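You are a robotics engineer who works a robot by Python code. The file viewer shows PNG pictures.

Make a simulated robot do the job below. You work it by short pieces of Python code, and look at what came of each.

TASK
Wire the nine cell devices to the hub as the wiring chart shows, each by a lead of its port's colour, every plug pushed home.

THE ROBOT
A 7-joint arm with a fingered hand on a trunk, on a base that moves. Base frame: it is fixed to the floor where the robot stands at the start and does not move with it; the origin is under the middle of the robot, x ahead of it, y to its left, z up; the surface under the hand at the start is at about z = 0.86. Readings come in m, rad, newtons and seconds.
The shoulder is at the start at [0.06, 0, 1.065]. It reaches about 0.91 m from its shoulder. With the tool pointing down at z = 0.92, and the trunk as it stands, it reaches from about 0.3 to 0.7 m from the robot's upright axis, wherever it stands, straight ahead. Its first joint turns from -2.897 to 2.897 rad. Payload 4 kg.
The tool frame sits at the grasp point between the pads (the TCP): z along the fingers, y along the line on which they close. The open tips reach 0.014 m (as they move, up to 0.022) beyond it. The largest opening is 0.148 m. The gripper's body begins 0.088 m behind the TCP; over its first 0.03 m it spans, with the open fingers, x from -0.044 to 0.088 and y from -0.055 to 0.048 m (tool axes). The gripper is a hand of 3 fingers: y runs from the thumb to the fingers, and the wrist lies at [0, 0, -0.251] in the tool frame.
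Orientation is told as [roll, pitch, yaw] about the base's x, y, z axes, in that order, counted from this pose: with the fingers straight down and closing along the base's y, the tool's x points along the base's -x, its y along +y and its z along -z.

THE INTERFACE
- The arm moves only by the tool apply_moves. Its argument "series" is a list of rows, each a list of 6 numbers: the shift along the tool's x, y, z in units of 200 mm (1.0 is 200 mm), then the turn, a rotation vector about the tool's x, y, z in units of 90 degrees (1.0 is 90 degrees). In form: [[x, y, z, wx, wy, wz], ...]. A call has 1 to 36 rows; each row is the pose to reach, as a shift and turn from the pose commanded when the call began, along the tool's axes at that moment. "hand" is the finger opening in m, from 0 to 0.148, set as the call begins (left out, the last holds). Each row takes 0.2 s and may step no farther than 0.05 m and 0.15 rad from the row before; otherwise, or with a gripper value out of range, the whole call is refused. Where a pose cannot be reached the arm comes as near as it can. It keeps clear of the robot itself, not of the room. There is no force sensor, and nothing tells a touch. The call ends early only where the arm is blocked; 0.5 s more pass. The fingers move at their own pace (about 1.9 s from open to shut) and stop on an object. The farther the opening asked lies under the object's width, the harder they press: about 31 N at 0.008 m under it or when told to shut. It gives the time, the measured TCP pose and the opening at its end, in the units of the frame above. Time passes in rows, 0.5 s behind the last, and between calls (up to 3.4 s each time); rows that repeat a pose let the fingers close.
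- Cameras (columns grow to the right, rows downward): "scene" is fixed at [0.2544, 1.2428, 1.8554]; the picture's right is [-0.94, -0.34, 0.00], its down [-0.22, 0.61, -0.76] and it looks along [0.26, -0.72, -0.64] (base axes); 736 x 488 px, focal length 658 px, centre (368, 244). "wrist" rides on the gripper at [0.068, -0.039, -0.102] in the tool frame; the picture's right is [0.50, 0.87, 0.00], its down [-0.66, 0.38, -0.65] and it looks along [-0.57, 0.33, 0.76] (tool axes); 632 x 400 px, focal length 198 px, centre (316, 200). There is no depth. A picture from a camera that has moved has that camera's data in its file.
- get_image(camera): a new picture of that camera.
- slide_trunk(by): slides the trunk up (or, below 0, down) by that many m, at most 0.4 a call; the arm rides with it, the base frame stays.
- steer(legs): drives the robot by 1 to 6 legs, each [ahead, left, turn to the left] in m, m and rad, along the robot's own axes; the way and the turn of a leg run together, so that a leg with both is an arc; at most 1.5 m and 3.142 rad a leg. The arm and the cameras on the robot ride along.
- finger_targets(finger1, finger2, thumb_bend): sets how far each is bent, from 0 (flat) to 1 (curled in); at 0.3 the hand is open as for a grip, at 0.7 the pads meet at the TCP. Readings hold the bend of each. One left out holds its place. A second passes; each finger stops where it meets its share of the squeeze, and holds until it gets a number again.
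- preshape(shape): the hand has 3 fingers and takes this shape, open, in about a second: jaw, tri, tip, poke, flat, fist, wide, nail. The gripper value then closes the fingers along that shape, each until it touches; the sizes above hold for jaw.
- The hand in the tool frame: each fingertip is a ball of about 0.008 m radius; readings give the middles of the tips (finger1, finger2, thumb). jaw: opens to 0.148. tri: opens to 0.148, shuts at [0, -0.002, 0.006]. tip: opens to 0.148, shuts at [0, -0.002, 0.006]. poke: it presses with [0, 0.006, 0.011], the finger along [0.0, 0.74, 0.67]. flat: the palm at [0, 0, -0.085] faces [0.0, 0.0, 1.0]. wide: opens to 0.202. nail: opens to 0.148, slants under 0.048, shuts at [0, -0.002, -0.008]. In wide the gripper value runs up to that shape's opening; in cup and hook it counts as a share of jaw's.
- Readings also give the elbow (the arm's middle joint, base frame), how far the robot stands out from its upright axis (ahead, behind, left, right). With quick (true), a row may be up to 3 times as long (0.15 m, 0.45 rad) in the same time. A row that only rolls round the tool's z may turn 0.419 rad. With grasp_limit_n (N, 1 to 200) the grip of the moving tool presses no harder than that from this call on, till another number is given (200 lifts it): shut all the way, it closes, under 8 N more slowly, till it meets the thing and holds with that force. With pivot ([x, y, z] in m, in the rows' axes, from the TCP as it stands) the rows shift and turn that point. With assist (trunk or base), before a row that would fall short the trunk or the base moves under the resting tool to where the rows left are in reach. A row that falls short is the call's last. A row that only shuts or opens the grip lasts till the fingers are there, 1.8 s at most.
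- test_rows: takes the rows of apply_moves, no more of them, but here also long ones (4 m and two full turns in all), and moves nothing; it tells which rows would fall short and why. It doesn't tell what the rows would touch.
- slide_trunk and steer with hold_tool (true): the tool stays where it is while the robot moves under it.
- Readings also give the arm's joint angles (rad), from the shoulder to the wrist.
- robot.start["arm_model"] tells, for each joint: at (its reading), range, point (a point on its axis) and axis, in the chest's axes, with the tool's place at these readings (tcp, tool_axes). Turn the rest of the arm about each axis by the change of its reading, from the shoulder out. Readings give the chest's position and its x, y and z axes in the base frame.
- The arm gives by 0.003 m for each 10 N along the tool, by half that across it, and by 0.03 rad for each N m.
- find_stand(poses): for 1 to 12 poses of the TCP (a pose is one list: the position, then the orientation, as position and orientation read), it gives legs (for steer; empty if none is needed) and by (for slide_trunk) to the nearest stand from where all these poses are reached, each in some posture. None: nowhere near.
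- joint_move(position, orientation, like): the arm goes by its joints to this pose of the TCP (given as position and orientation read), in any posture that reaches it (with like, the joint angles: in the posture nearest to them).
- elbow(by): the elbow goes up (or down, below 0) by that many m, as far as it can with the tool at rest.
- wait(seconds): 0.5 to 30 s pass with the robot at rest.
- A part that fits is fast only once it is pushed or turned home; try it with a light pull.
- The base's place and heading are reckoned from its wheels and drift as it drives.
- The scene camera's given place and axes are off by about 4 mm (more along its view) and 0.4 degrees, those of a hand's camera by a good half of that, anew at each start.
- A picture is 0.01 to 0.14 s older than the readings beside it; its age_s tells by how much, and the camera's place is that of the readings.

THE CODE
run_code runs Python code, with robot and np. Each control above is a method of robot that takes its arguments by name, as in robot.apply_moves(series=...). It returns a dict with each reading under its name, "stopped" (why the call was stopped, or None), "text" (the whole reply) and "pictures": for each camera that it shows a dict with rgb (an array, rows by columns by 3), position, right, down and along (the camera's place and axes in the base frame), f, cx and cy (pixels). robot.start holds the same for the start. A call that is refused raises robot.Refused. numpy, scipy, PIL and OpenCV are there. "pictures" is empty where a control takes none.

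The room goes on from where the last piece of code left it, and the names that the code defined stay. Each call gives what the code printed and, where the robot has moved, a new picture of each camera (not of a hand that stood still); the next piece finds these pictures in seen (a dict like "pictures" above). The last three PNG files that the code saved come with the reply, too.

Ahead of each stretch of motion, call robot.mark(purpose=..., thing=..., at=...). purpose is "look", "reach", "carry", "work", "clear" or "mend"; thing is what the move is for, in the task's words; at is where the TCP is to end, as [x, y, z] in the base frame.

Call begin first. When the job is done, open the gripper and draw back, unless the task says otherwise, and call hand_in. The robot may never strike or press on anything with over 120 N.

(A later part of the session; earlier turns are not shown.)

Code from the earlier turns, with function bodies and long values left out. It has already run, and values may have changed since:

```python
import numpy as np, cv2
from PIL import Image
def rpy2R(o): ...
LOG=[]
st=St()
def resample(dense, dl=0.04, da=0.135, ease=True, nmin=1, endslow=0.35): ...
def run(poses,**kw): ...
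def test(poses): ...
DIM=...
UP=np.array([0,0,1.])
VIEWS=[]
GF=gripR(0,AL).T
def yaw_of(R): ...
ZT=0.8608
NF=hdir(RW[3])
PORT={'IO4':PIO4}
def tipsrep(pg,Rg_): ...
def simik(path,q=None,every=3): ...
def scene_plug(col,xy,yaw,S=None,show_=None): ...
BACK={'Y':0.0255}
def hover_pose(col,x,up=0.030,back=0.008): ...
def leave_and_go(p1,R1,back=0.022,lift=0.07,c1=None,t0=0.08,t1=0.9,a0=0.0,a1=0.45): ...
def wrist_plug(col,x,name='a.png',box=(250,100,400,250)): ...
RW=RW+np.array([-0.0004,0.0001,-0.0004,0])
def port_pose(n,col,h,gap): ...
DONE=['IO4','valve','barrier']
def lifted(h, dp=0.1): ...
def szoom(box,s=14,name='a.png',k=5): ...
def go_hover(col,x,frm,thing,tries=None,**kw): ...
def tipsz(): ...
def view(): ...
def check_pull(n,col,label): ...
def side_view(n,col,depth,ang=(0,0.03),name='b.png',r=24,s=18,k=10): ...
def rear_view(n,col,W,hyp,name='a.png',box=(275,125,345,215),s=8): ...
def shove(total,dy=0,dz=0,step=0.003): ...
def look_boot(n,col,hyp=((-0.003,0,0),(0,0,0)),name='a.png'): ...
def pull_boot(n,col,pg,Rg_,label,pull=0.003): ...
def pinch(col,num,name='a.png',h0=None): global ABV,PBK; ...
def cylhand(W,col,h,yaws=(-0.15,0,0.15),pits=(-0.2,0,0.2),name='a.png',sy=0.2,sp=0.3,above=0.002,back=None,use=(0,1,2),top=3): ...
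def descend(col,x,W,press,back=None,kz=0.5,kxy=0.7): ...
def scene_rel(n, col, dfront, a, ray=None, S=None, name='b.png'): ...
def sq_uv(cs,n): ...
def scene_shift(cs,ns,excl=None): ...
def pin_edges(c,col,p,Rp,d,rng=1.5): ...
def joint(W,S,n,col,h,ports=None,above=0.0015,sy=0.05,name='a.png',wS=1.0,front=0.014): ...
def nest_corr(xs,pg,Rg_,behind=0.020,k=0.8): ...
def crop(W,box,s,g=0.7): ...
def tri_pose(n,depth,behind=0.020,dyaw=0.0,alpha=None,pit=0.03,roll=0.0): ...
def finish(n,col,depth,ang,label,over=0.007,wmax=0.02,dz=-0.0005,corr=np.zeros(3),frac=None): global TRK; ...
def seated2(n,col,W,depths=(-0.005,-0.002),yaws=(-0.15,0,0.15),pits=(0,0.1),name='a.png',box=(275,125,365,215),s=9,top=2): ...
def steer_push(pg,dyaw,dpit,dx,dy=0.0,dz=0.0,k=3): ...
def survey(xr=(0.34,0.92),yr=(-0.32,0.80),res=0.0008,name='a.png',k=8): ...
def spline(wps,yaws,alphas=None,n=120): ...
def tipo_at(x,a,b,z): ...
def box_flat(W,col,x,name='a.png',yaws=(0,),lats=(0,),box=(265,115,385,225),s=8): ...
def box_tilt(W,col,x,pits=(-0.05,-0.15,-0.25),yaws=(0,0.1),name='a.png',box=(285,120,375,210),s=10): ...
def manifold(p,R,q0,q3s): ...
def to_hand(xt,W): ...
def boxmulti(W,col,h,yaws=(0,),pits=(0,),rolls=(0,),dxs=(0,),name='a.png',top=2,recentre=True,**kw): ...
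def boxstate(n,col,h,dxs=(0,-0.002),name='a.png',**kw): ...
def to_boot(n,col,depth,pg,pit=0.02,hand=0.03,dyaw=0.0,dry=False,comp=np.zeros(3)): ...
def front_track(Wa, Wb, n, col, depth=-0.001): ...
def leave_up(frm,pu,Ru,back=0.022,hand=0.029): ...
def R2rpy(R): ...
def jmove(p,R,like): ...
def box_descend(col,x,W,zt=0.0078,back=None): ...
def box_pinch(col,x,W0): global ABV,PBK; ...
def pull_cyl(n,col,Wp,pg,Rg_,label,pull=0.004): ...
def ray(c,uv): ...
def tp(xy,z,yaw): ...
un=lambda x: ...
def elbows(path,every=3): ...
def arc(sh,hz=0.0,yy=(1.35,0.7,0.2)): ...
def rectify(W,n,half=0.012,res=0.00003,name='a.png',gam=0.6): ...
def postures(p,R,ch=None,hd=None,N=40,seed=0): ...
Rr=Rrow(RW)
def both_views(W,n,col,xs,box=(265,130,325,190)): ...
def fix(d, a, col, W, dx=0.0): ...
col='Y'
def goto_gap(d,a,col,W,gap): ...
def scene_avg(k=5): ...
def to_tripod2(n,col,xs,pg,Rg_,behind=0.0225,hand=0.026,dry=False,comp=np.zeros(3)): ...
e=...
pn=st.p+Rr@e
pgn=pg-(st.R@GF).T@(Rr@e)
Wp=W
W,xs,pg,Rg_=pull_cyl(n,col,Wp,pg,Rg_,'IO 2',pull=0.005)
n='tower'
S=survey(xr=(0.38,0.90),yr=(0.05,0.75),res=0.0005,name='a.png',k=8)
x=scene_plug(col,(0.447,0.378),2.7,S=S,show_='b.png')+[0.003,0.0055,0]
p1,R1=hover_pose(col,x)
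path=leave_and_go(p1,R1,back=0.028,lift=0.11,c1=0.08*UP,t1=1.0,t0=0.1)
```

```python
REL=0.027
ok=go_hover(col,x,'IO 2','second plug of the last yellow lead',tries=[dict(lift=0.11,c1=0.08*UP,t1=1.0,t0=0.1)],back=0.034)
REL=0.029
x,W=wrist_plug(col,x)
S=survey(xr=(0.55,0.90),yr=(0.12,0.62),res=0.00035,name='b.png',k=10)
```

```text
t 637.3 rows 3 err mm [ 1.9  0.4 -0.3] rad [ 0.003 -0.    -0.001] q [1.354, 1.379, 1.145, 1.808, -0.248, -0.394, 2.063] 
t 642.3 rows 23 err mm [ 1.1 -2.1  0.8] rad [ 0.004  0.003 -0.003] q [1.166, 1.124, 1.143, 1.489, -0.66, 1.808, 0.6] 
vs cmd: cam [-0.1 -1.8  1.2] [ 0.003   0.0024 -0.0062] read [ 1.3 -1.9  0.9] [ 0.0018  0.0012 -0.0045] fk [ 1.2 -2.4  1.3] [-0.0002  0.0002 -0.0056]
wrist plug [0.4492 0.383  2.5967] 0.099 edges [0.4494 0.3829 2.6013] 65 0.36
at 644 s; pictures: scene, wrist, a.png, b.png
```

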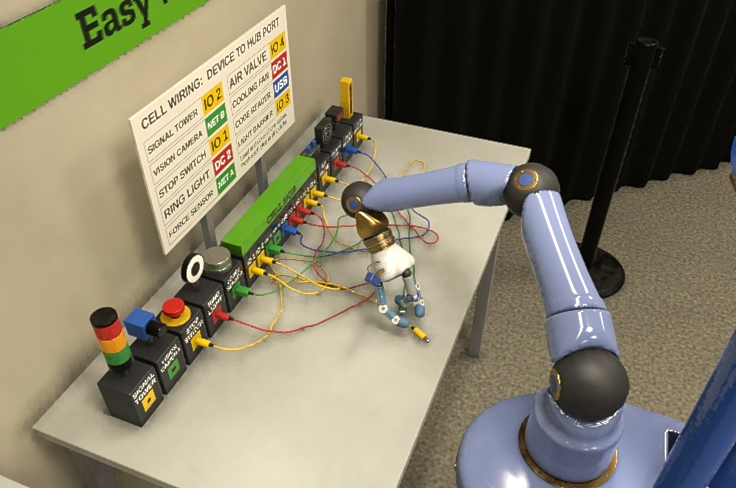

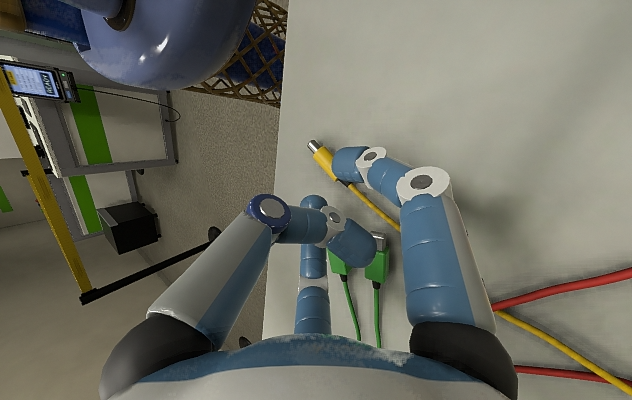

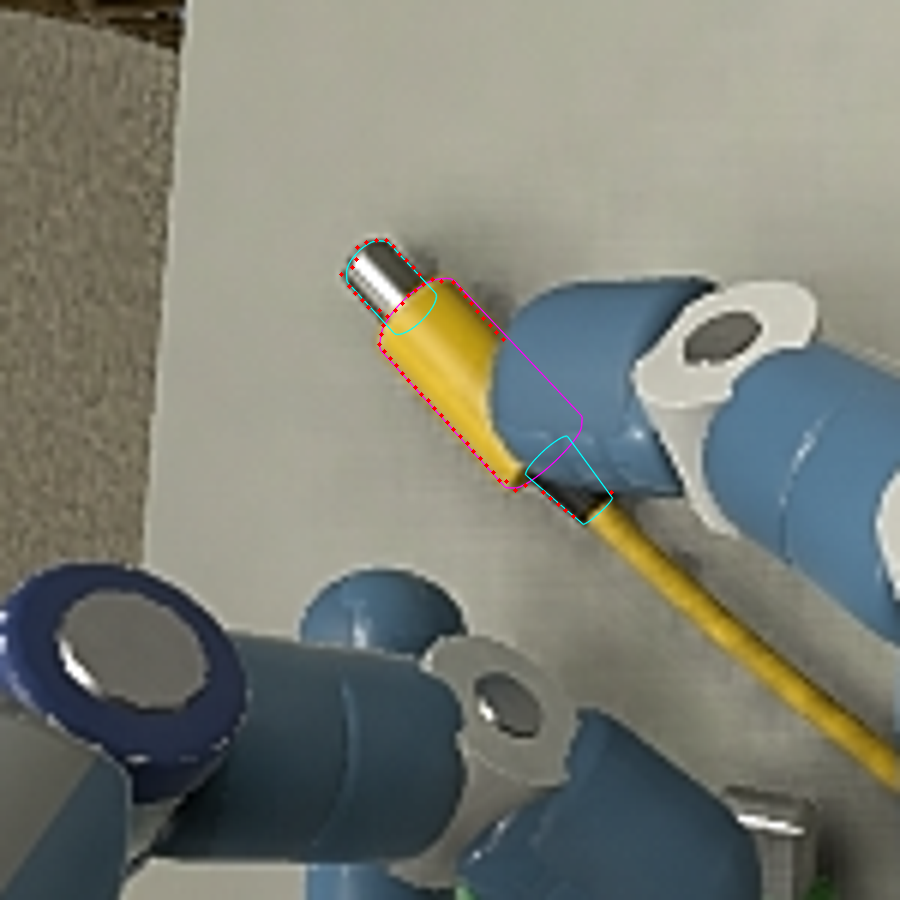

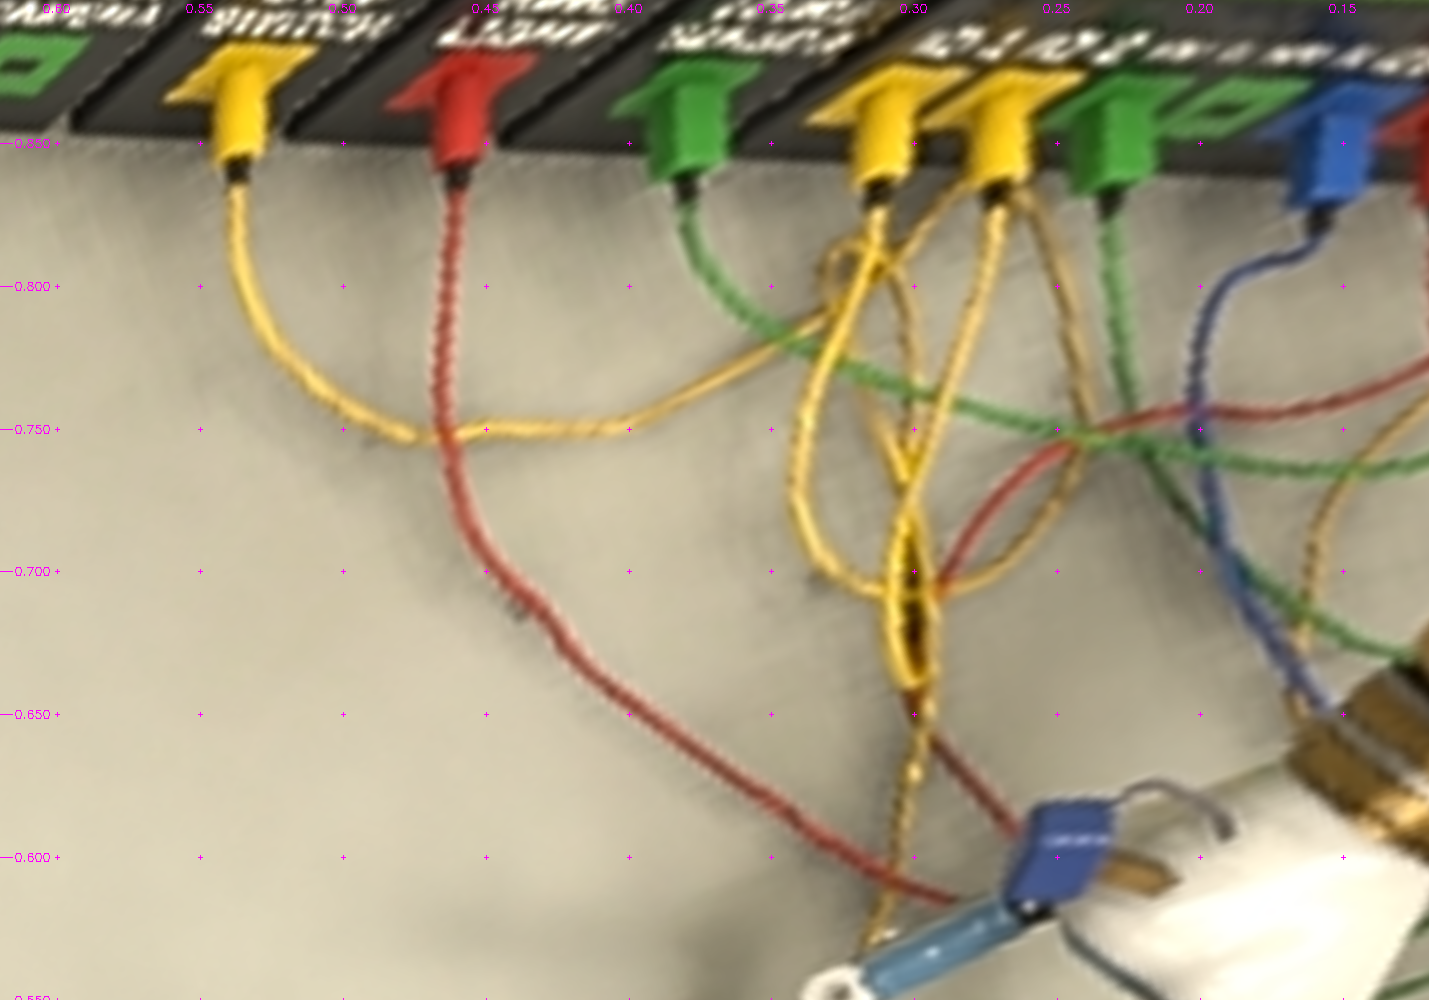

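```python
V1=[v for v in VIEWS if abs(v['read']['t']-622.8)<0.3][-1]; V2=[v for v in VIEWS if abs(v['read']['t']-626.9)<0.3][-1]
A=np.array(Image.fromarray((255*(V1['rgb']/255.)**0.75).astype(np.uint8)).crop((320,150,632,400)).resize((1248,1000),Image.BICUBIC))
Image.fromarray(A).save('a.png')
szoom((250,240,385,335),s=12,name='b.png',k=16);
```

```text
at 644 s; pictures: a.png, b.png
```

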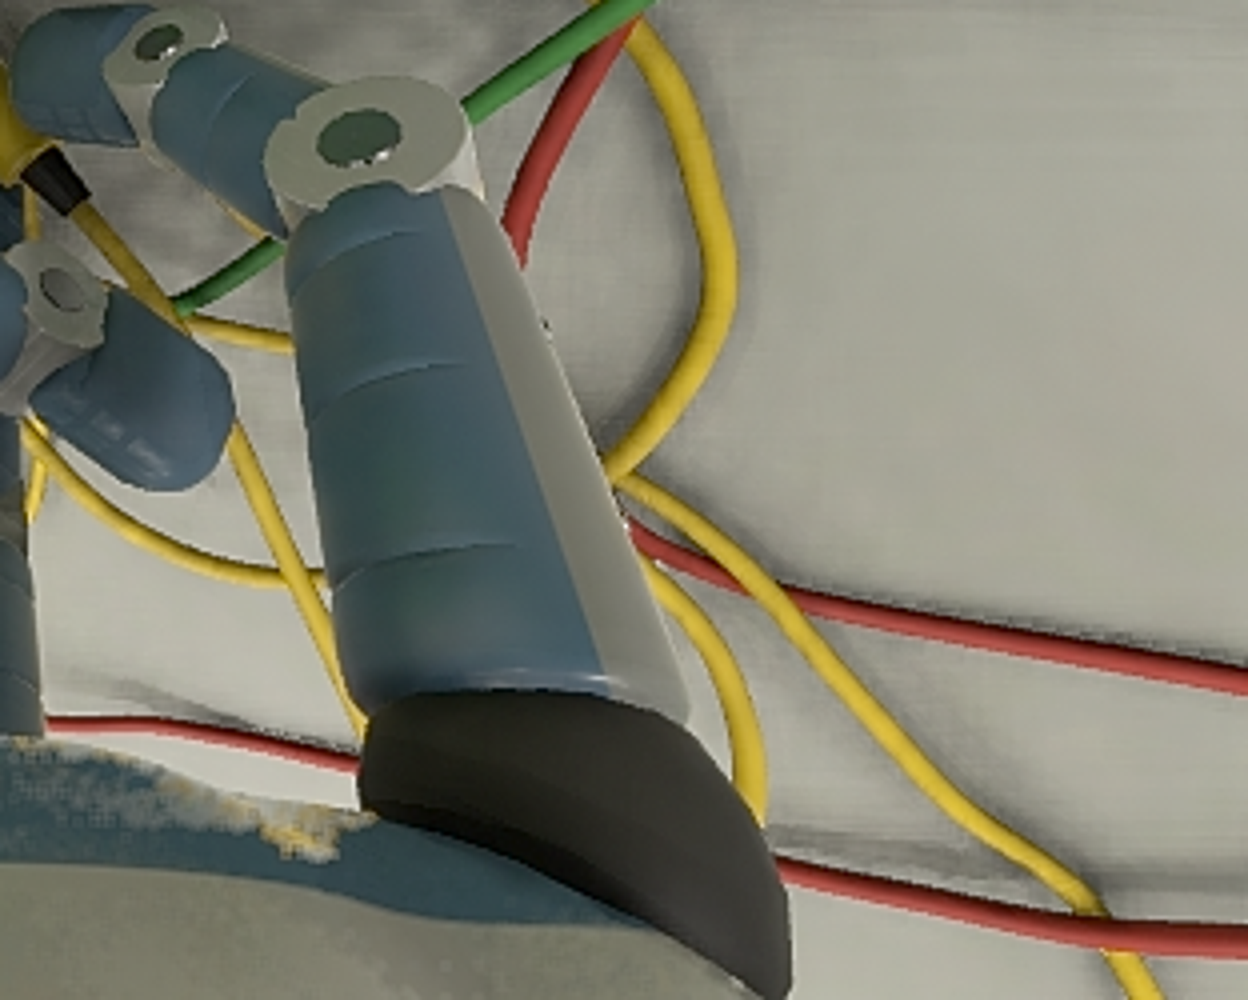

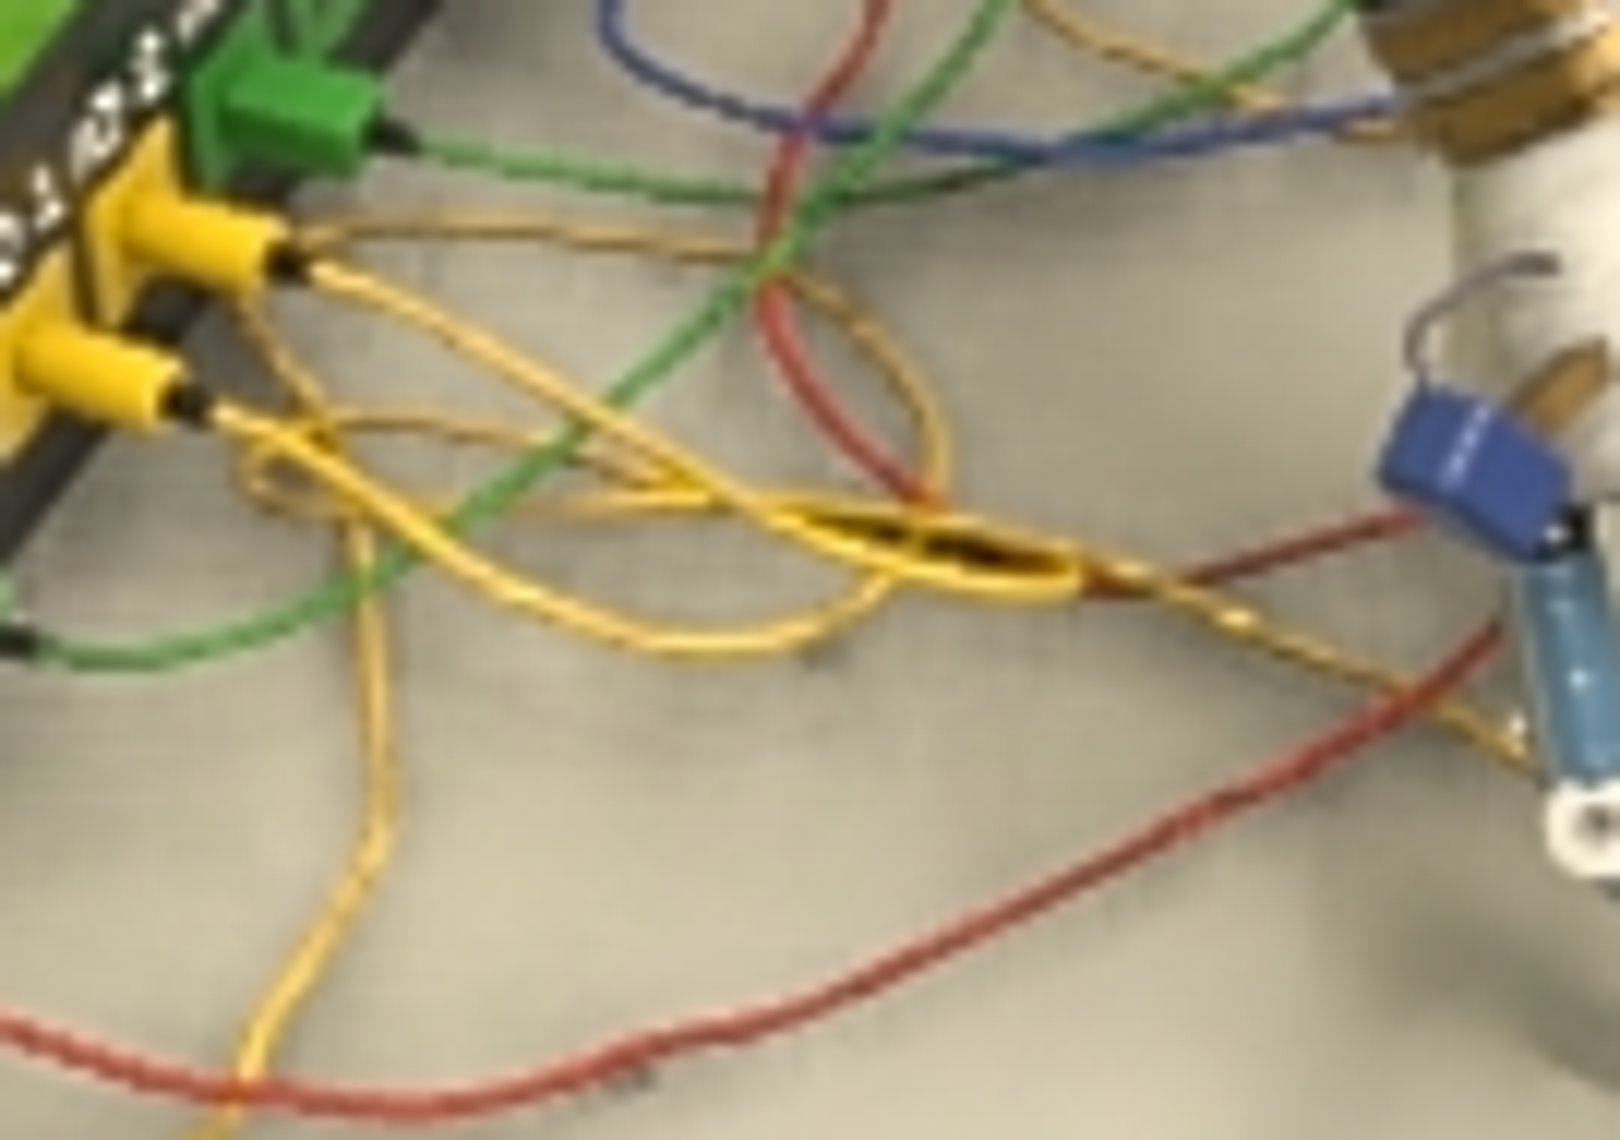

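```python
robot.mark(purpose='reach',thing='second plug of the last yellow lead',at=[float(x[0]),float(x[1]),ZT+0.018])
hz=descend(col,x,W,0.0025)
if hz<0.0192:
    h=pinch(col,0.9); W=view(); h,E=cylhand(W,col,h,above=0.001,top=3)
```

```text
t 645.1 rows 5 err mm [1.2 0.7 2.7] rad [ 0.003  0.001 -0.001] q [1.189, 1.152, 1.098, 1.55, -0.668, 1.709, 0.632] 
tips [[-2.2, -17.9, -8.3], [-2.9, 18.9, -7.3]] above table [7.9 8.8] [0.65, 0.65, 1.0]
cmd z 13.6 hand z 16.1 side -1.7
tips [[-0.0, -13.3, -4.8], [-0.2, 11.6, -5.7]] above table [9.9 8.9] [0.68, 0.69, 1.0]
vs cmd: cam [-2.   0.9 -1.2] [ 0.0026  0.0005 -0.0002] read [-0.8  1.5  1.1] [ 0.0027  0.0006 -0.0006] fk [-1.1  1.  -0.1] [ 0.0023  0.0014 -0.    ]
in hand mm [19.16 -0.71 -6.45] ypr [ 0.007  0.002 -0.   ] sd [0.32 0.39 0.63] [0.013 0.022 0.001] n 85 rms 0.34
pinch behind front 19.3 tips above axis 1.2
in hand 63.3 83 [19.1 -0.7 -6.5] [ 0.02  -0.018] sd [0.3 0.3 0.6] [0.015 0.025] pinch [-19.3   0.2   0.9]
in hand 61.9 83 [19.1 -0.8 -6.4] [ 0.018 -0.016] sd [0.3 0.3 0.6] [0.016 0.026] pinch [-19.2   0.3   0.8]
in hand 61.4 83 [19.1 -0.8 -6.4] [ 0.019 -0.017] sd [0.3 0.3 0.6] [0.016 0.026] pinch [-19.2   0.3   0.8]
at 646 s; pictures: scene, wrist, a.png
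```

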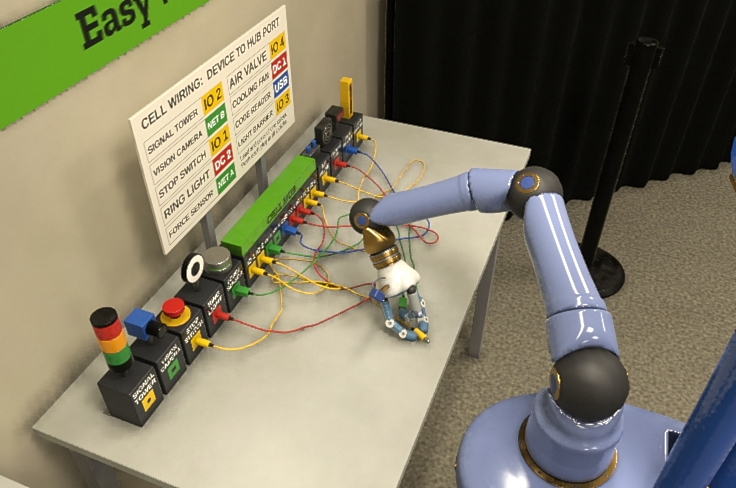

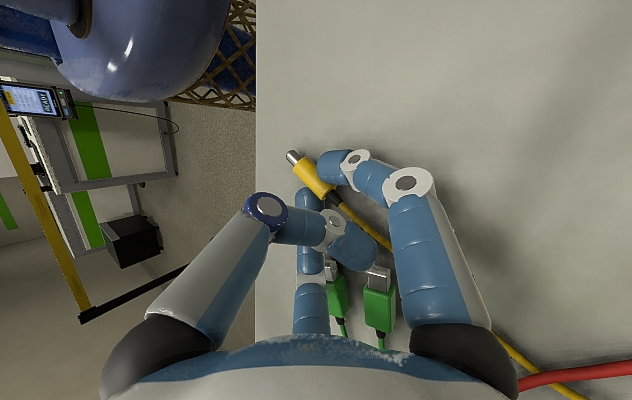

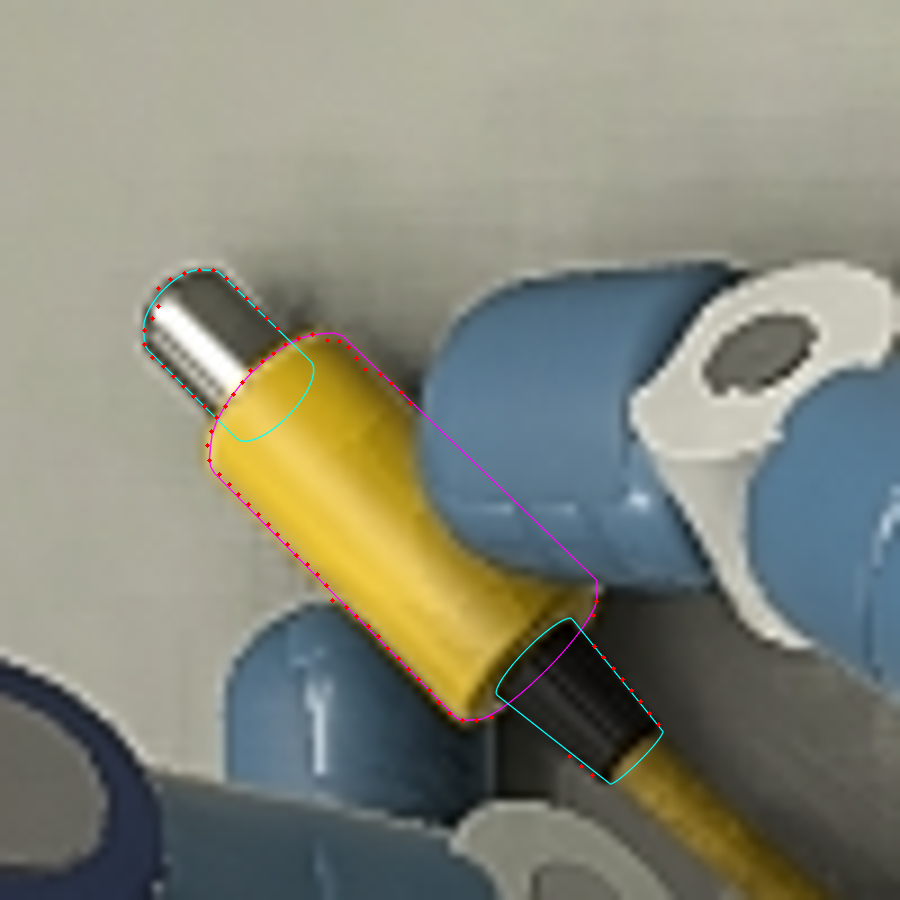

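```python
y0=yaw_of(st.R)%(2*np.pi)
wps=[st.p+0.025*UP+[-0.004,0.006,0],np.array([0.445,0.47,ZT+0.055]),np.array([0.47,0.59,ZT+0.06]),np.array([0.52,0.675,ZT+0.06])]
path=resample(spline(wps,[y0,2.4,2.15,1.95]),dl=0.028,endslow=0.4); print(len(path)); r=test(path); simik(path,every=4)
if 'every row is in reach' in r['text']:
    robot.mark(purpose='carry',thing='second plug of the last yellow lead to the signal tower',at=(PORT['tower']-0.045*NF).tolist())
    run(path); tipsz(); W=view(); h,E=cylhand(W,col,lifted(h,0.04),above=0.001,top=2)
    S=survey(xr=(0.45,0.90),yr=(0.12,0.75),res=0.00045,name='b.png',k=8)
```

```text
14
every row is in reach
fingertips at the last pose, as now bent (base frame): [[0.532, 0.68, 0.916], [0.509, 0.67, 0.915], [0.538, 0.631, 0.933]]
0 [ 1.2   1.13  1.11  1.56 -0.65  1.72  0.64] 0.0
4 [ 1.27  1.    1.2   1.85 -0.45  1.49  0.93] 0.0
8 [ 1.17  0.94  1.24  1.99 -0.3   1.21  1.22] 0.0
12 [ 0.97  0.93  1.22  1.96 -0.22  0.98  1.46] 0.0
13 [ 0.95  0.93  1.21  1.96 -0.21  0.96  1.48] 0.0
t 649.5 rows 14 err mm [2.  2.8 0.1] rad [-0.002 -0.004 -0.002] q [0.948, 0.944, 1.223, 1.958, -0.234, 0.956, 1.501] 
tips [[-0.8, -13.2, -8.2], [-1.5, 12.4, -5.4]] above table [51.9 54.6] [0.67, 0.69, 1.0]
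in hand 59.6 92 [18.  -1.7 -8.2] [-0.045  0.011] sd [0.3 0.4 0.7] [0.018 0.03 ] pinch [-19.2   0.4   1.6]
in hand 59.5 92 [18.  -1.7 -8.2] [-0.045  0.011] sd [0.3 0.4 0.7] [0.018 0.03 ] pinch [-19.2   0.4   1.6]
at 649 s; pictures: scene, wrist, a.png, b.png
```

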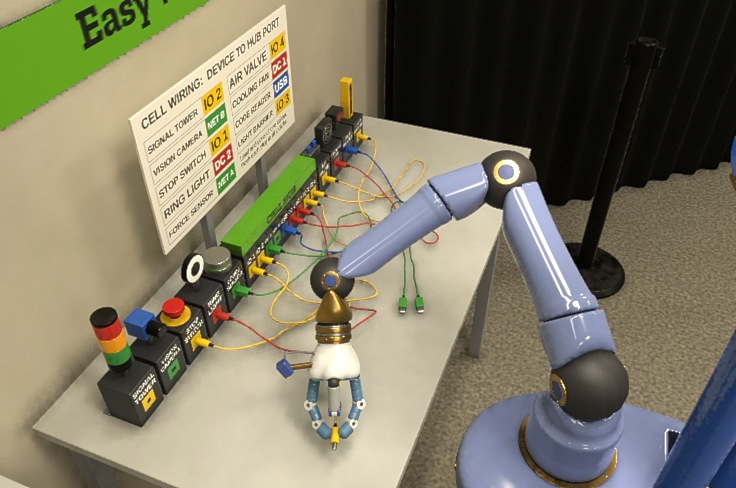

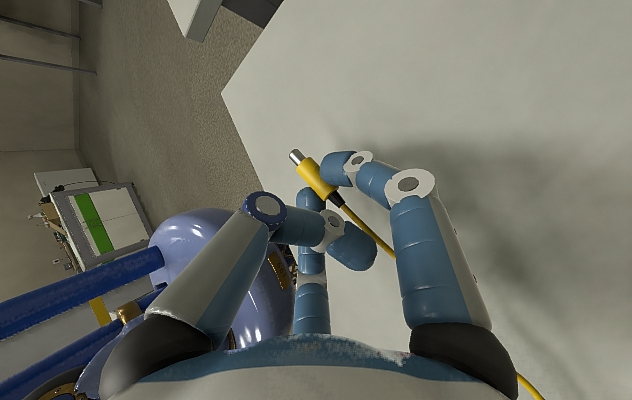

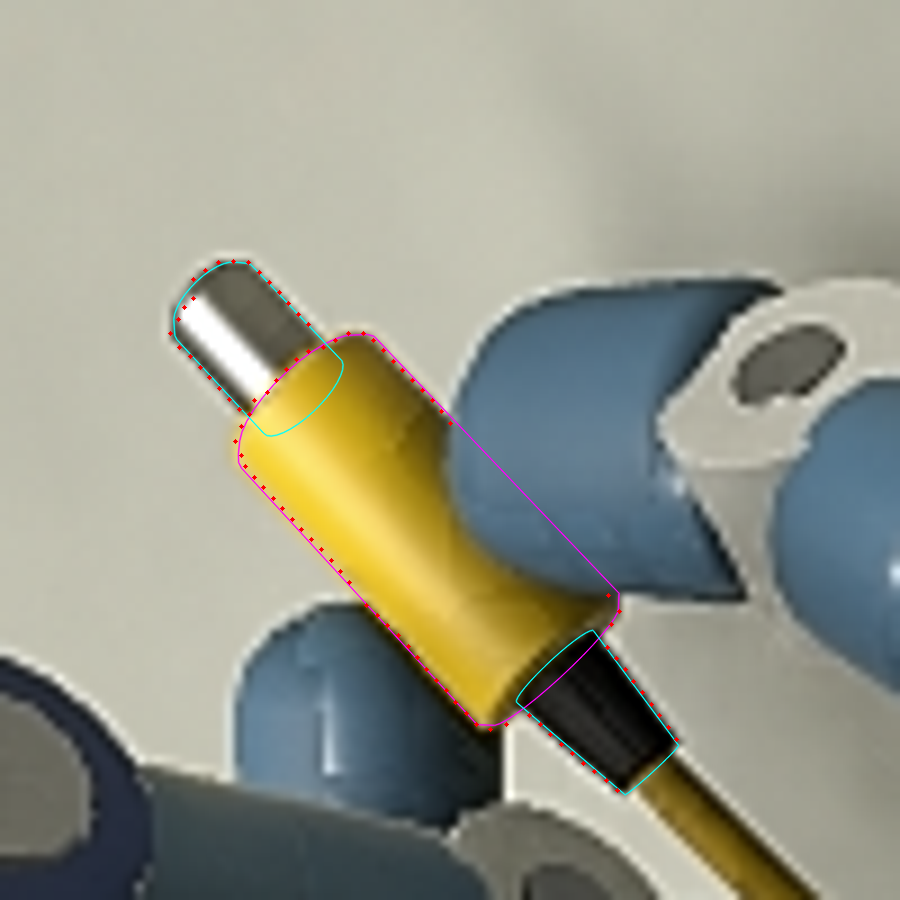

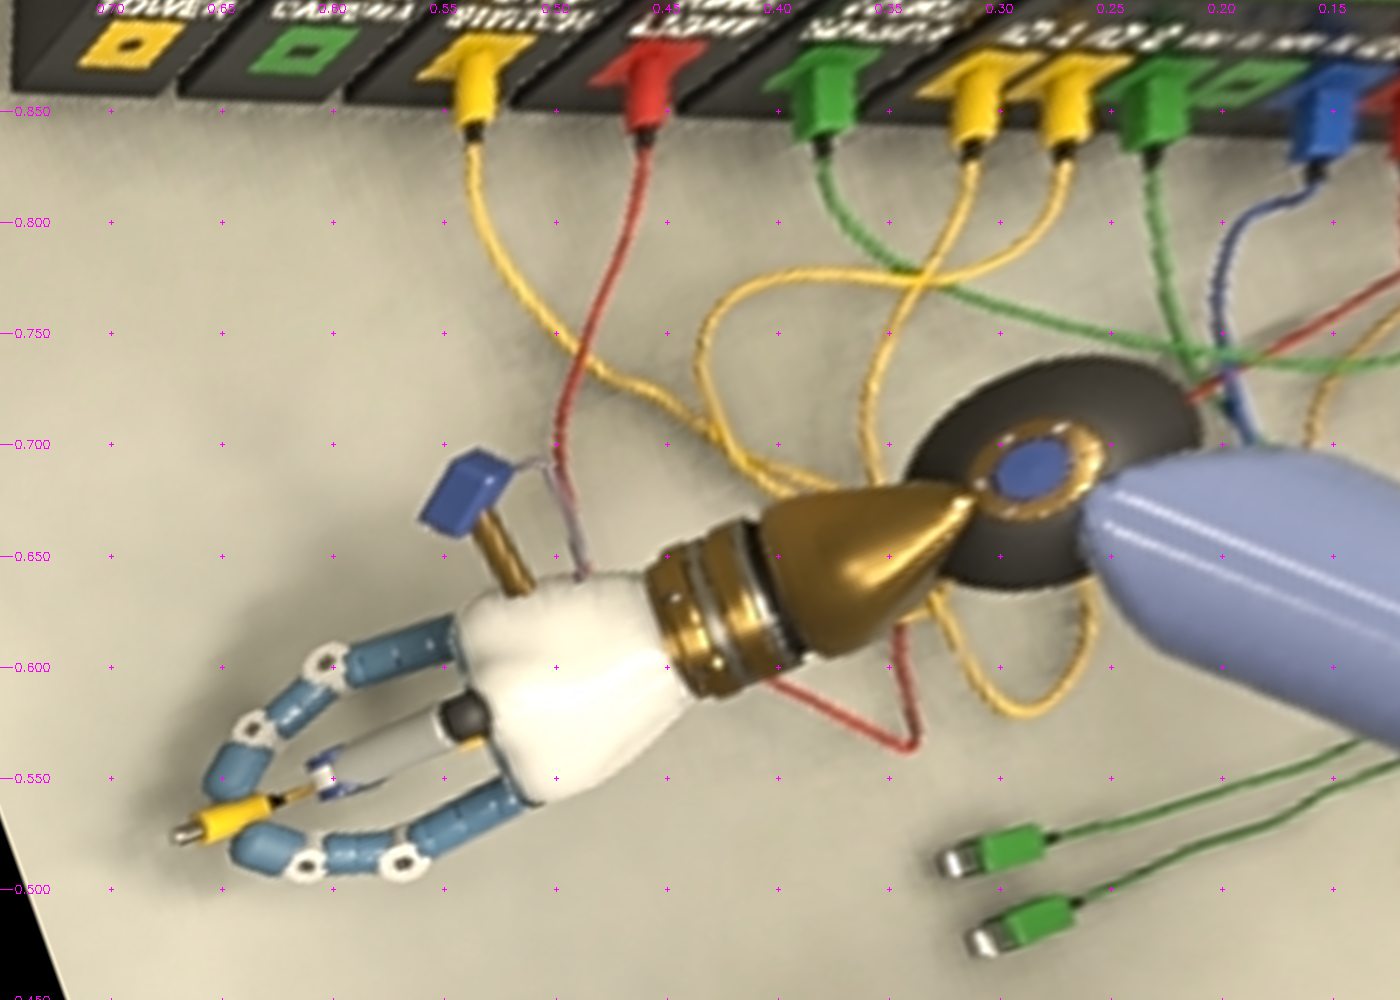

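```python
import inspect
print(DIM); print(BACK)
S=survey()
```

```text
{'Y': {'kind': 'cyl', 'L': 0.028, 'w': 0.014, 'h': 0.014, 'tl': 0.011, 'tw': 0.008, 'th': 0.008, 'bl': 0.0102, 'b0': 0.0076, 'b1': 0.0052}, 'R': {'kind': 'cyl', 'L': np.float64(0.02844604126121385), 'w': np.float64(0.014099207934366892), 'h': np.float64(0.014099207934366892), 'tl': np.float64(0.008418210626978336), 'tw': np.float64(0.0050504301868787675), 'th': np.float64(0.0050504301868787675), 'bl': 0.0102, 'b0': 0.0076, 'b1': 0.0052}, 'G': {'kind': 'box', 'L': 0.0274, 'w': 0.0166, 'h': 0.0138, 'tl': 0.012, 'tw': 0.011, 'th': 0.009, 'bl': 0.0102, 'b0': 0.0076, 'b1': 0.0052}, 'B': {'kind': 'box', 'L': 0.0271, 'w': 0.0167, 'h': 0.0114, 'tl': 0.0089, 'tw': 0.0122, 'th': 0.0044, 'bl': 0.0102, 'b0': 0.0076, 'b1': 0.0052}}
{'Y': 0.0255, 'G': 0.0225, 'R': 0.0245, 'B': 0.0225}
at 649 s; pictures: a.png
```

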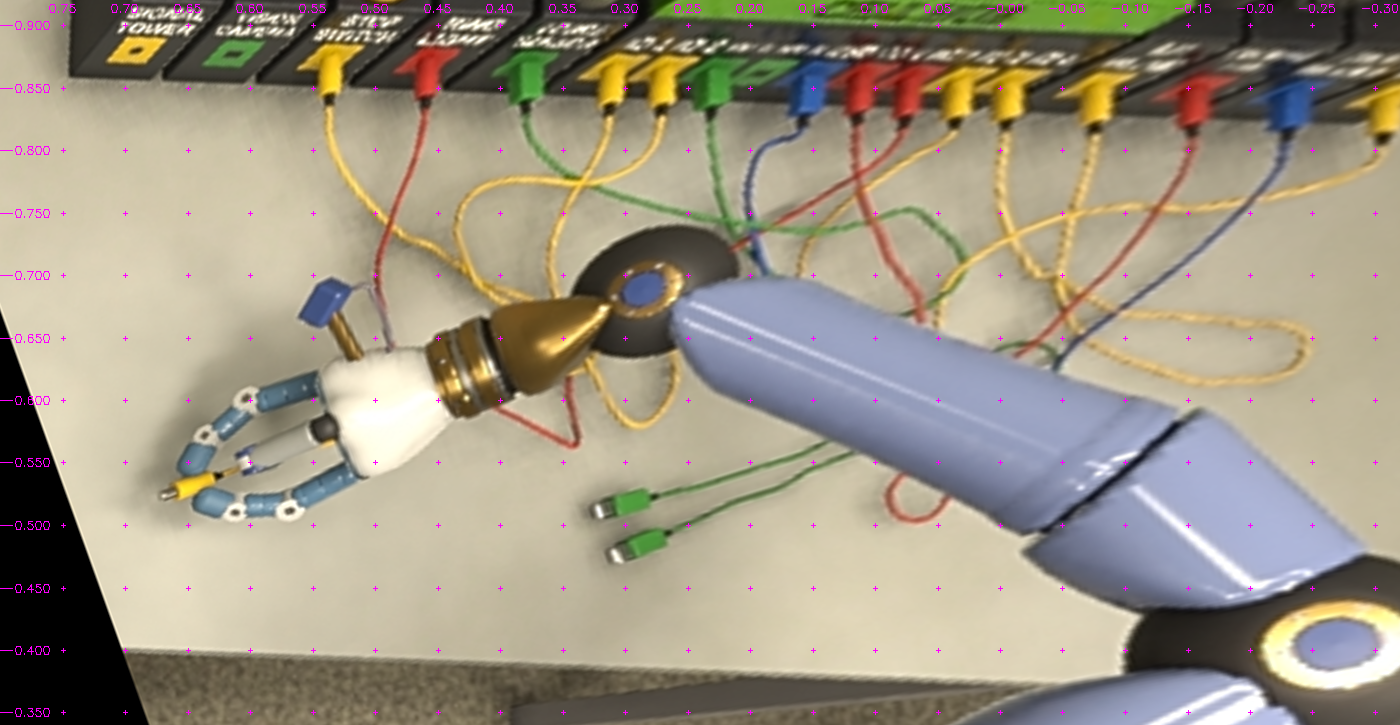

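```python
print(n,col,h,PORT[n],RW,st.p,yaw_of(st.R))
p1,R1=port_pose(n,col,lifted(h,0.03),0.013); print(p1,yaw_of(R1))
wps=[np.array([0.60,0.745,ZT+0.06]),np.array([0.71,0.755,ZT+0.058]),p1-0.04*NF+np.array([0,0.004,0.004]),p1]
yaws=[1.45,0.70,yaw_of(R1)+0.06,yaw_of(R1)]
path=resample(spline(wps,yaws,[None,None,R1,R1]),endslow=0.25)
print(len(path)); test(path); simik(path,every=2)
for p,R in path: print(p.round(3),round(yaw_of(R),2))
```

```text
tower Y [ 0.01802205 -0.00167313 -0.00815579 -0.04497104  0.01102192  0.        ] [0.85971799 0.71748696 0.90133581] [ 0.84222372  0.1980815   0.90133581 -0.03366861] [0.52   0.675  0.9208] 1.95
[0.81803137 0.71975276 0.90956627] 0.01134024438949382
17
every row is in reach
fingertips at the last pose, as now bent (base frame): [[0.816, 0.707, 0.902], [0.816, 0.732, 0.903], [0.772, 0.719, 0.926]]
0 [ 0.92  0.94  1.21  1.96 -0.21  0.9   1.55] 0.0
2 [ 0.82  0.89  1.16  1.96 -0.15  0.67  1.75] 0.0
4 [ 0.71  0.82  1.07  1.95 -0.08  0.47  1.95] 0.0
6 [ 0.58  0.74  0.94  1.94 -0.01  0.29  2.14] 0.0
8 [0.38 0.66 0.74 1.92 0.08 0.14 2.34] 0.0
10 [0.08 0.59 0.41 1.87 0.2  0.08 2.56] 0.0
12 [-0.32  0.59 -0.04  1.8   0.3   0.1   2.83] 0.0
14 [-0.69  0.75 -0.54  1.62  0.62  0.29  2.92] 0.0
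16 [-0.72  0.88 -0.67  1.45  0.75  0.41  2.92] 0.0
[0.532 0.689 0.921] 1.88
[0.553 0.711 0.921] 1.75
[0.573 0.728 0.921] 1.62
[0.594 0.742 0.921] 1.49
[0.615 0.751 0.921] 1.36
[0.635 0.757 0.921] 1.23
[0.655 0.759 0.92 ] 1.1
[0.674 0.76  0.92 ] 0.97
[0.692 0.759 0.919] 0.83
[0.709 0.755 0.919] 0.7
[0.724 0.75  0.918] 0.57
[0.736 0.745 0.917] 0.44
[0.747 0.739 0.916] 0.32
[0.76  0.733 0.915] 0.19
[0.782 0.724 0.913] 0.06
[0.808 0.72  0.911] 0.02
[0.818 0.72  0.91 ] 0.01
at 649 s; pictures: scene, wrist
```

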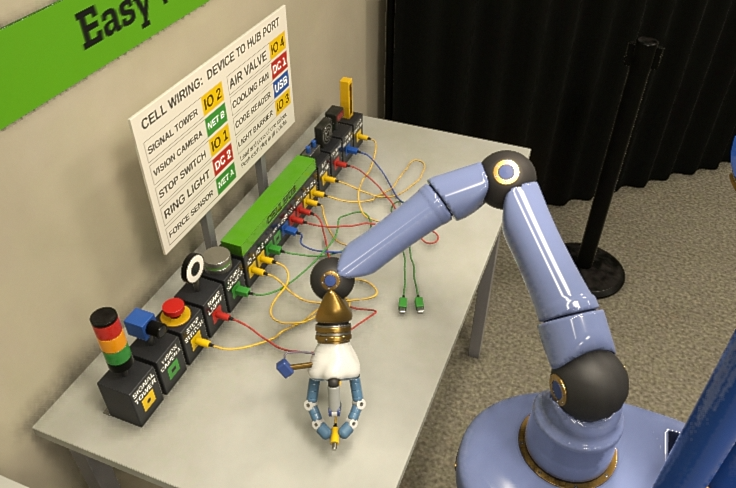

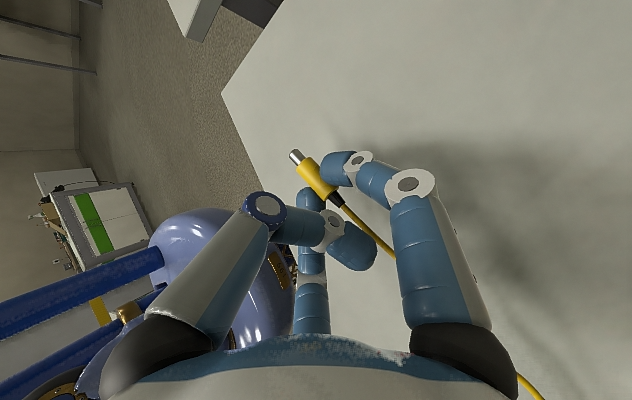

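```python
last=None
for r in LOG[-70:]:
    p=np.array(r['position'])
    if last is None or np.linalg.norm(p-last)>0.02: print(round(r['t']),p.round(3),round(yaw_of(rpy2R(r['orientation'])),2),np.round(r['joint angles'],2))
    last=p
print([j['range'] for j in robot.start['arm_model']['joints']] if 'joints' in robot.start['arm_model'] else robot.start['arm_model'])
```

```text
511 [ 0.781 -0.173  0.905] -0.03 [ 1.48  1.82  1.55  1.63  0.74 -0.31  0.61]
513 [ 0.744 -0.173  0.907] -0.03 [ 1.6   1.83  1.54  1.76  0.72 -0.33  0.61]
518 [0.733 0.624 0.911] 1.05 [-0.09  1.44  1.47  1.05  1.67 -0.86  0.1 ]
521 [0.733 0.633 0.877] 1.05 [-0.12  1.5   1.47  1.01  1.63 -0.83  0.08]
527 [ 0.786 -0.099  0.909] -0.02 [ 1.12  1.38  1.49  1.39  1.6  -0.96  0.33]
532 [ 0.781 -0.103  0.884] -0.03 [ 1.2   1.43  1.45  1.51  1.44 -0.8   0.44]
537 [ 0.787 -0.101  0.906] -0.13 [ 1.22  1.4   1.44  1.59  1.27 -0.77  0.7 ]
551 [ 0.698 -0.086  1.027] -0.04 [ 1.57  1.04  1.54  1.94  1.52 -0.55  0.69]
558 [0.739 0.528 0.909] 1.49 [ 0.85  1.56  1.68  1.1   2.18 -1.45 -1.25]
561 [0.739 0.533 0.877] 1.5 [ 0.84  1.61  1.65  1.1   2.16 -1.41 -1.29]
565 [0.808 0.57  0.903] -0.01 [ 0.7   1.1   1.2   1.64  1.44 -0.81  1.1 ]
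580 [0.707 0.519 1.014] 0.25 [0.95 0.36 0.85 2.08 1.02 0.1  1.66]
583 [0.47  0.246 0.97 ] -1.98 [ 0.88  0.35  0.44  1.93 -0.76  1.   -1.18]
584 [0.461 0.224 0.912] -1.98 [ 0.71  0.52  0.3   2.01 -1.11  0.99 -0.8 ]
587 [0.46  0.221 0.878] -1.95 [ 0.7   0.58  0.27  2.04 -1.2   0.93 -0.72]
596 [0.809 0.494 0.908] -0.09 [ 0.12  0.67  0.02  1.72  1.38 -0.    1.75]
609 [0.796 0.495 0.904] -0.06 [ 0.94  1.19  1.06  2.01  0.15 -0.89  2.08]
614 [0.504 0.417 0.911] 2.22 [ 1.14  0.98  0.96  1.55 -0.32  1.54  0.82]
616 [0.496 0.422 0.877] 2.19 [ 1.14  1.01  0.92  1.61 -0.34  1.44  0.82]
623 [0.801 0.313 0.907] -0.05 [0.53 0.83 0.16 1.34 0.23 0.45 2.55]
637 [0.784 0.314 0.905] -0.0 [ 1.35  1.38  1.14  1.81 -0.25 -0.39  2.06]
642 [0.476 0.369 0.911] 2.65 [ 1.17  1.12  1.14  1.49 -0.66  1.81  0.6 ]
645 [0.468 0.374 0.877] 2.6 [ 1.19  1.15  1.1   1.55 -0.67  1.71  0.63]
650 [0.522 0.678 0.921] 1.95 [ 0.95  0.94  1.22  1.96 -0.23  0.96  1.5 ]
{'at': [0.19583, -0.01501, -0.06877, 1.35228, -0.00122, 1.80432, -1.83574], 'range': [[-2.86234, 2.86234], [-1.46608, 2.05949], [-2.56563, 2.56563], [0.03491, 2.56563], [-2.86234, 2.86234], [-2.00713, 2.00713], [-3.00197, 3.00197]], 'point': [[0.06, 0.0, -0.1617], [0.06, -0.0001, 0.0002], [0.0585, 0.0002, 0.1012], [0.0902, -0.0086, 0.3373], [0.1793, -0.0328, 0.3968], [0.3857, -0.0888, 0.4477], [0.3857, -0.0888, 0.3777]], 'axis': [[0.0, 0.0001, -1.0], [0.1945, 0.9809, 0.0001], [-0.0148, 0.0029, 0.9999], [0.2614, 0.9652, 0.0011], [0.939, -0.2545, 0.2314], [0.2616, 0.9652, 0.0], [0.0001, -0.0001, -1.0]], 'slides': [False, False, False, False, False, False, False], 'tcp': [0.3858, -0.0888, 0.197], 'tool_axes': [[-1.0, -0.0002, -0.0001], [-0.0002, 1.0, -0.0001], [0.0001, -0.0001, -1.0]]}
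at 649 s; pictures: none, as the robot has not moved
```

```python
for q in postures(p1,R1): print(q.round(2))
r=test(path+[(p1+0.015*NF,R1),(p1+0.03*NF,R1)])
if 'every row is in reach' in r['text']:
    robot.mark(purpose='carry',thing='yellow lead plug to the signal tower port',at=p1.tolist())
    run(path)
    W=view(); h,E=cylhand(W,col,h,yaws=(-0.1,0,0.1),pits=(-0.1,0,0.1))
```

```text
[-0.59  0.82 -0.45  1.45 -2.78 -0.34  0.06]
[ 0.37  1.69  1.86  1.45 -2.26  1.49 -2.17]
[ 2.15 -1.24  1.83  1.45 -1.62 -0.81 -0.54]
[ 0.16  0.92  0.76  1.45 -1.35  0.68 -1.96]
[-1.01  1.5  -1.63  1.45 -1.34 -1.08 -0.51]
[-0.48  0.79 -0.27  1.45  0.    0.33 -2.81]
[ 0.29  1.87  2.1   1.45  0.67 -1.63  0.83]
[-0.72  0.88 -0.67  1.45  0.75  0.41  2.92]
[-2.74 -1.39 -1.65  1.45  1.21 -1.21  1.14]
[ 2.17 -1.2   1.89  1.45  1.46  0.76  2.6 ]
[ 0.31  1.08  1.09  1.45  1.53 -0.89  1.21]
[-1.    1.31 -1.4   1.45  1.6   0.88  2.6 ]
[-0.36  0.78 -0.08  1.45  2.78 -0.34  0.61]
every row is in reach
fingertips at the last pose, as now bent (base frame): [[0.846, 0.706, 0.902], [0.846, 0.731, 0.903], [0.802, 0.718, 0.926]]
t 653.3 rows 17 err mm [ 0.8  0.3 -1.3] rad [ 0.002 -0.002  0.001] q [-0.719, 0.883, -0.67, 1.442, 0.749, 0.41, 2.925] 
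in hand 58.9 85 [17.2  0.2 -9.5] [0.083 0.052] sd [0.3 0.4 0.6] [0.015 0.026] pinch [-18.7   0.1   3.8]
in hand 56.6 84 [17.3  0.3 -9.7] [0.085 0.048] sd [0.3 0.4 0.6] [0.016 0.028] pinch [-18.8   0.1   3.9]
in hand 56.5 84 [17.3  0.3 -9.7] [0.085 0.048] sd [0.3 0.4 0.6] [0.016 0.028] pinch [-18.8   0.1   3.9]
at 653 s; pictures: scene, wrist, a.png
```

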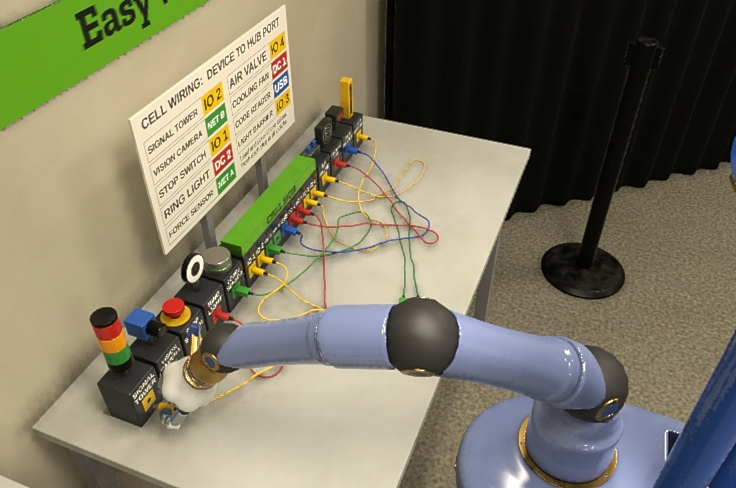

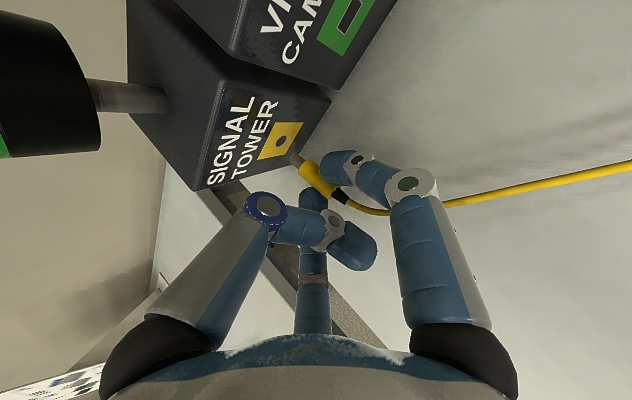

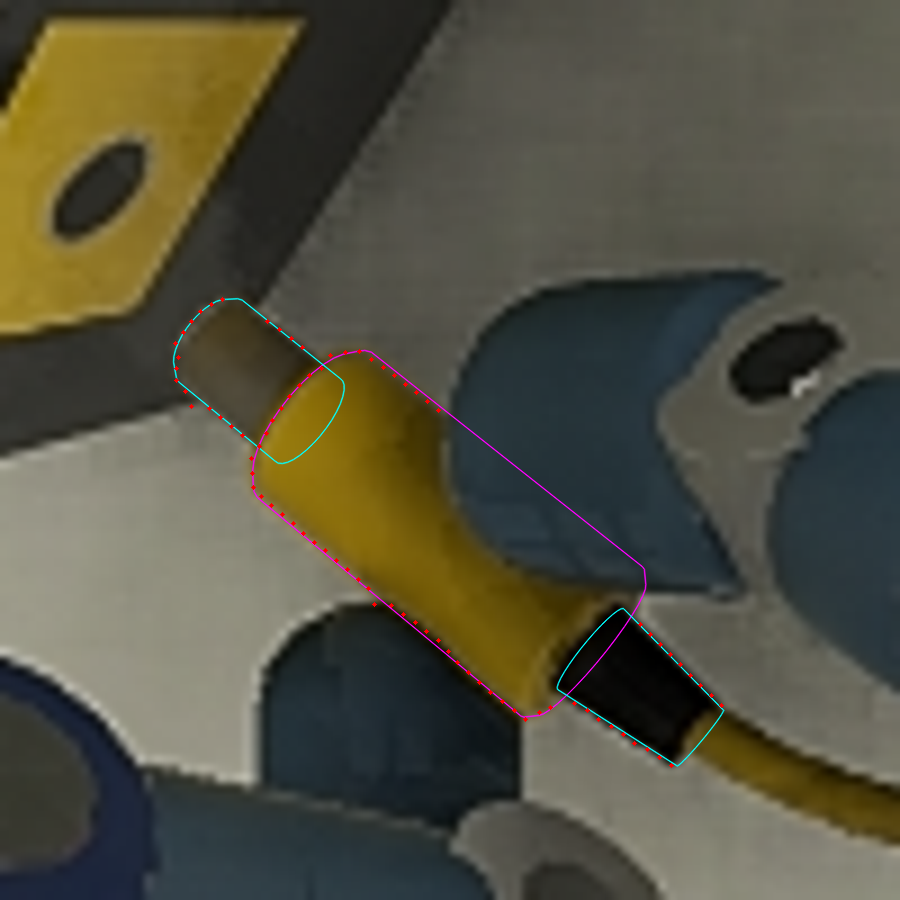

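```python
S=scene_avg()
hA,dA,aA=joint(W,S,n,col,h,wS=0.0)
hB,dB,aB=joint(W,S,n,col,h,wS=1.0)
print(st.last['bend'],(np.array(st.last['fingertips'])@GF*1e3).round(1))
_=survey(name='c.png')
```

```text
joint [17.1  0.1 -9.3] [ 0.082  0.052 -0.    -0.139] sd [0.3 0.4 0.7] [0.015 0.027 0.001 0.11 ] pinch [-18.7   0.2   3.6] scene shift px [-0.13 -0.81  0.3 ] n 86 141
tip vs hole mm (in,left,up) [-13.46   3.24  -1.18] body front [-24.37   1.86  -1.34] yaw,pitch,roll [0.126 0.015 0.008]
joint [17.3  0.2 -9.4] [ 0.102  0.016 -0.    -0.216] sd [0.2 0.2 0.3] [0.013 0.023 0.001 0.1  ] pinch [-19.    0.5   3.1] scene shift px [-0.13 -0.81  0.3 ] n 86 141
tip vs hole mm (in,left,up) [-13.27   3.6   -1.71] body front [-24.15   2.    -1.48] yaw,pitch,roll [ 0.146 -0.021  0.008]
[0.67, 0.69, 1.0] [[ -1.3 -13.7  -6.8]
 [ -2.1  11.2  -6.4]
 [-47.1   0.6  14.5]]
at 653 s; pictures: a.png, b.png, c.png
```

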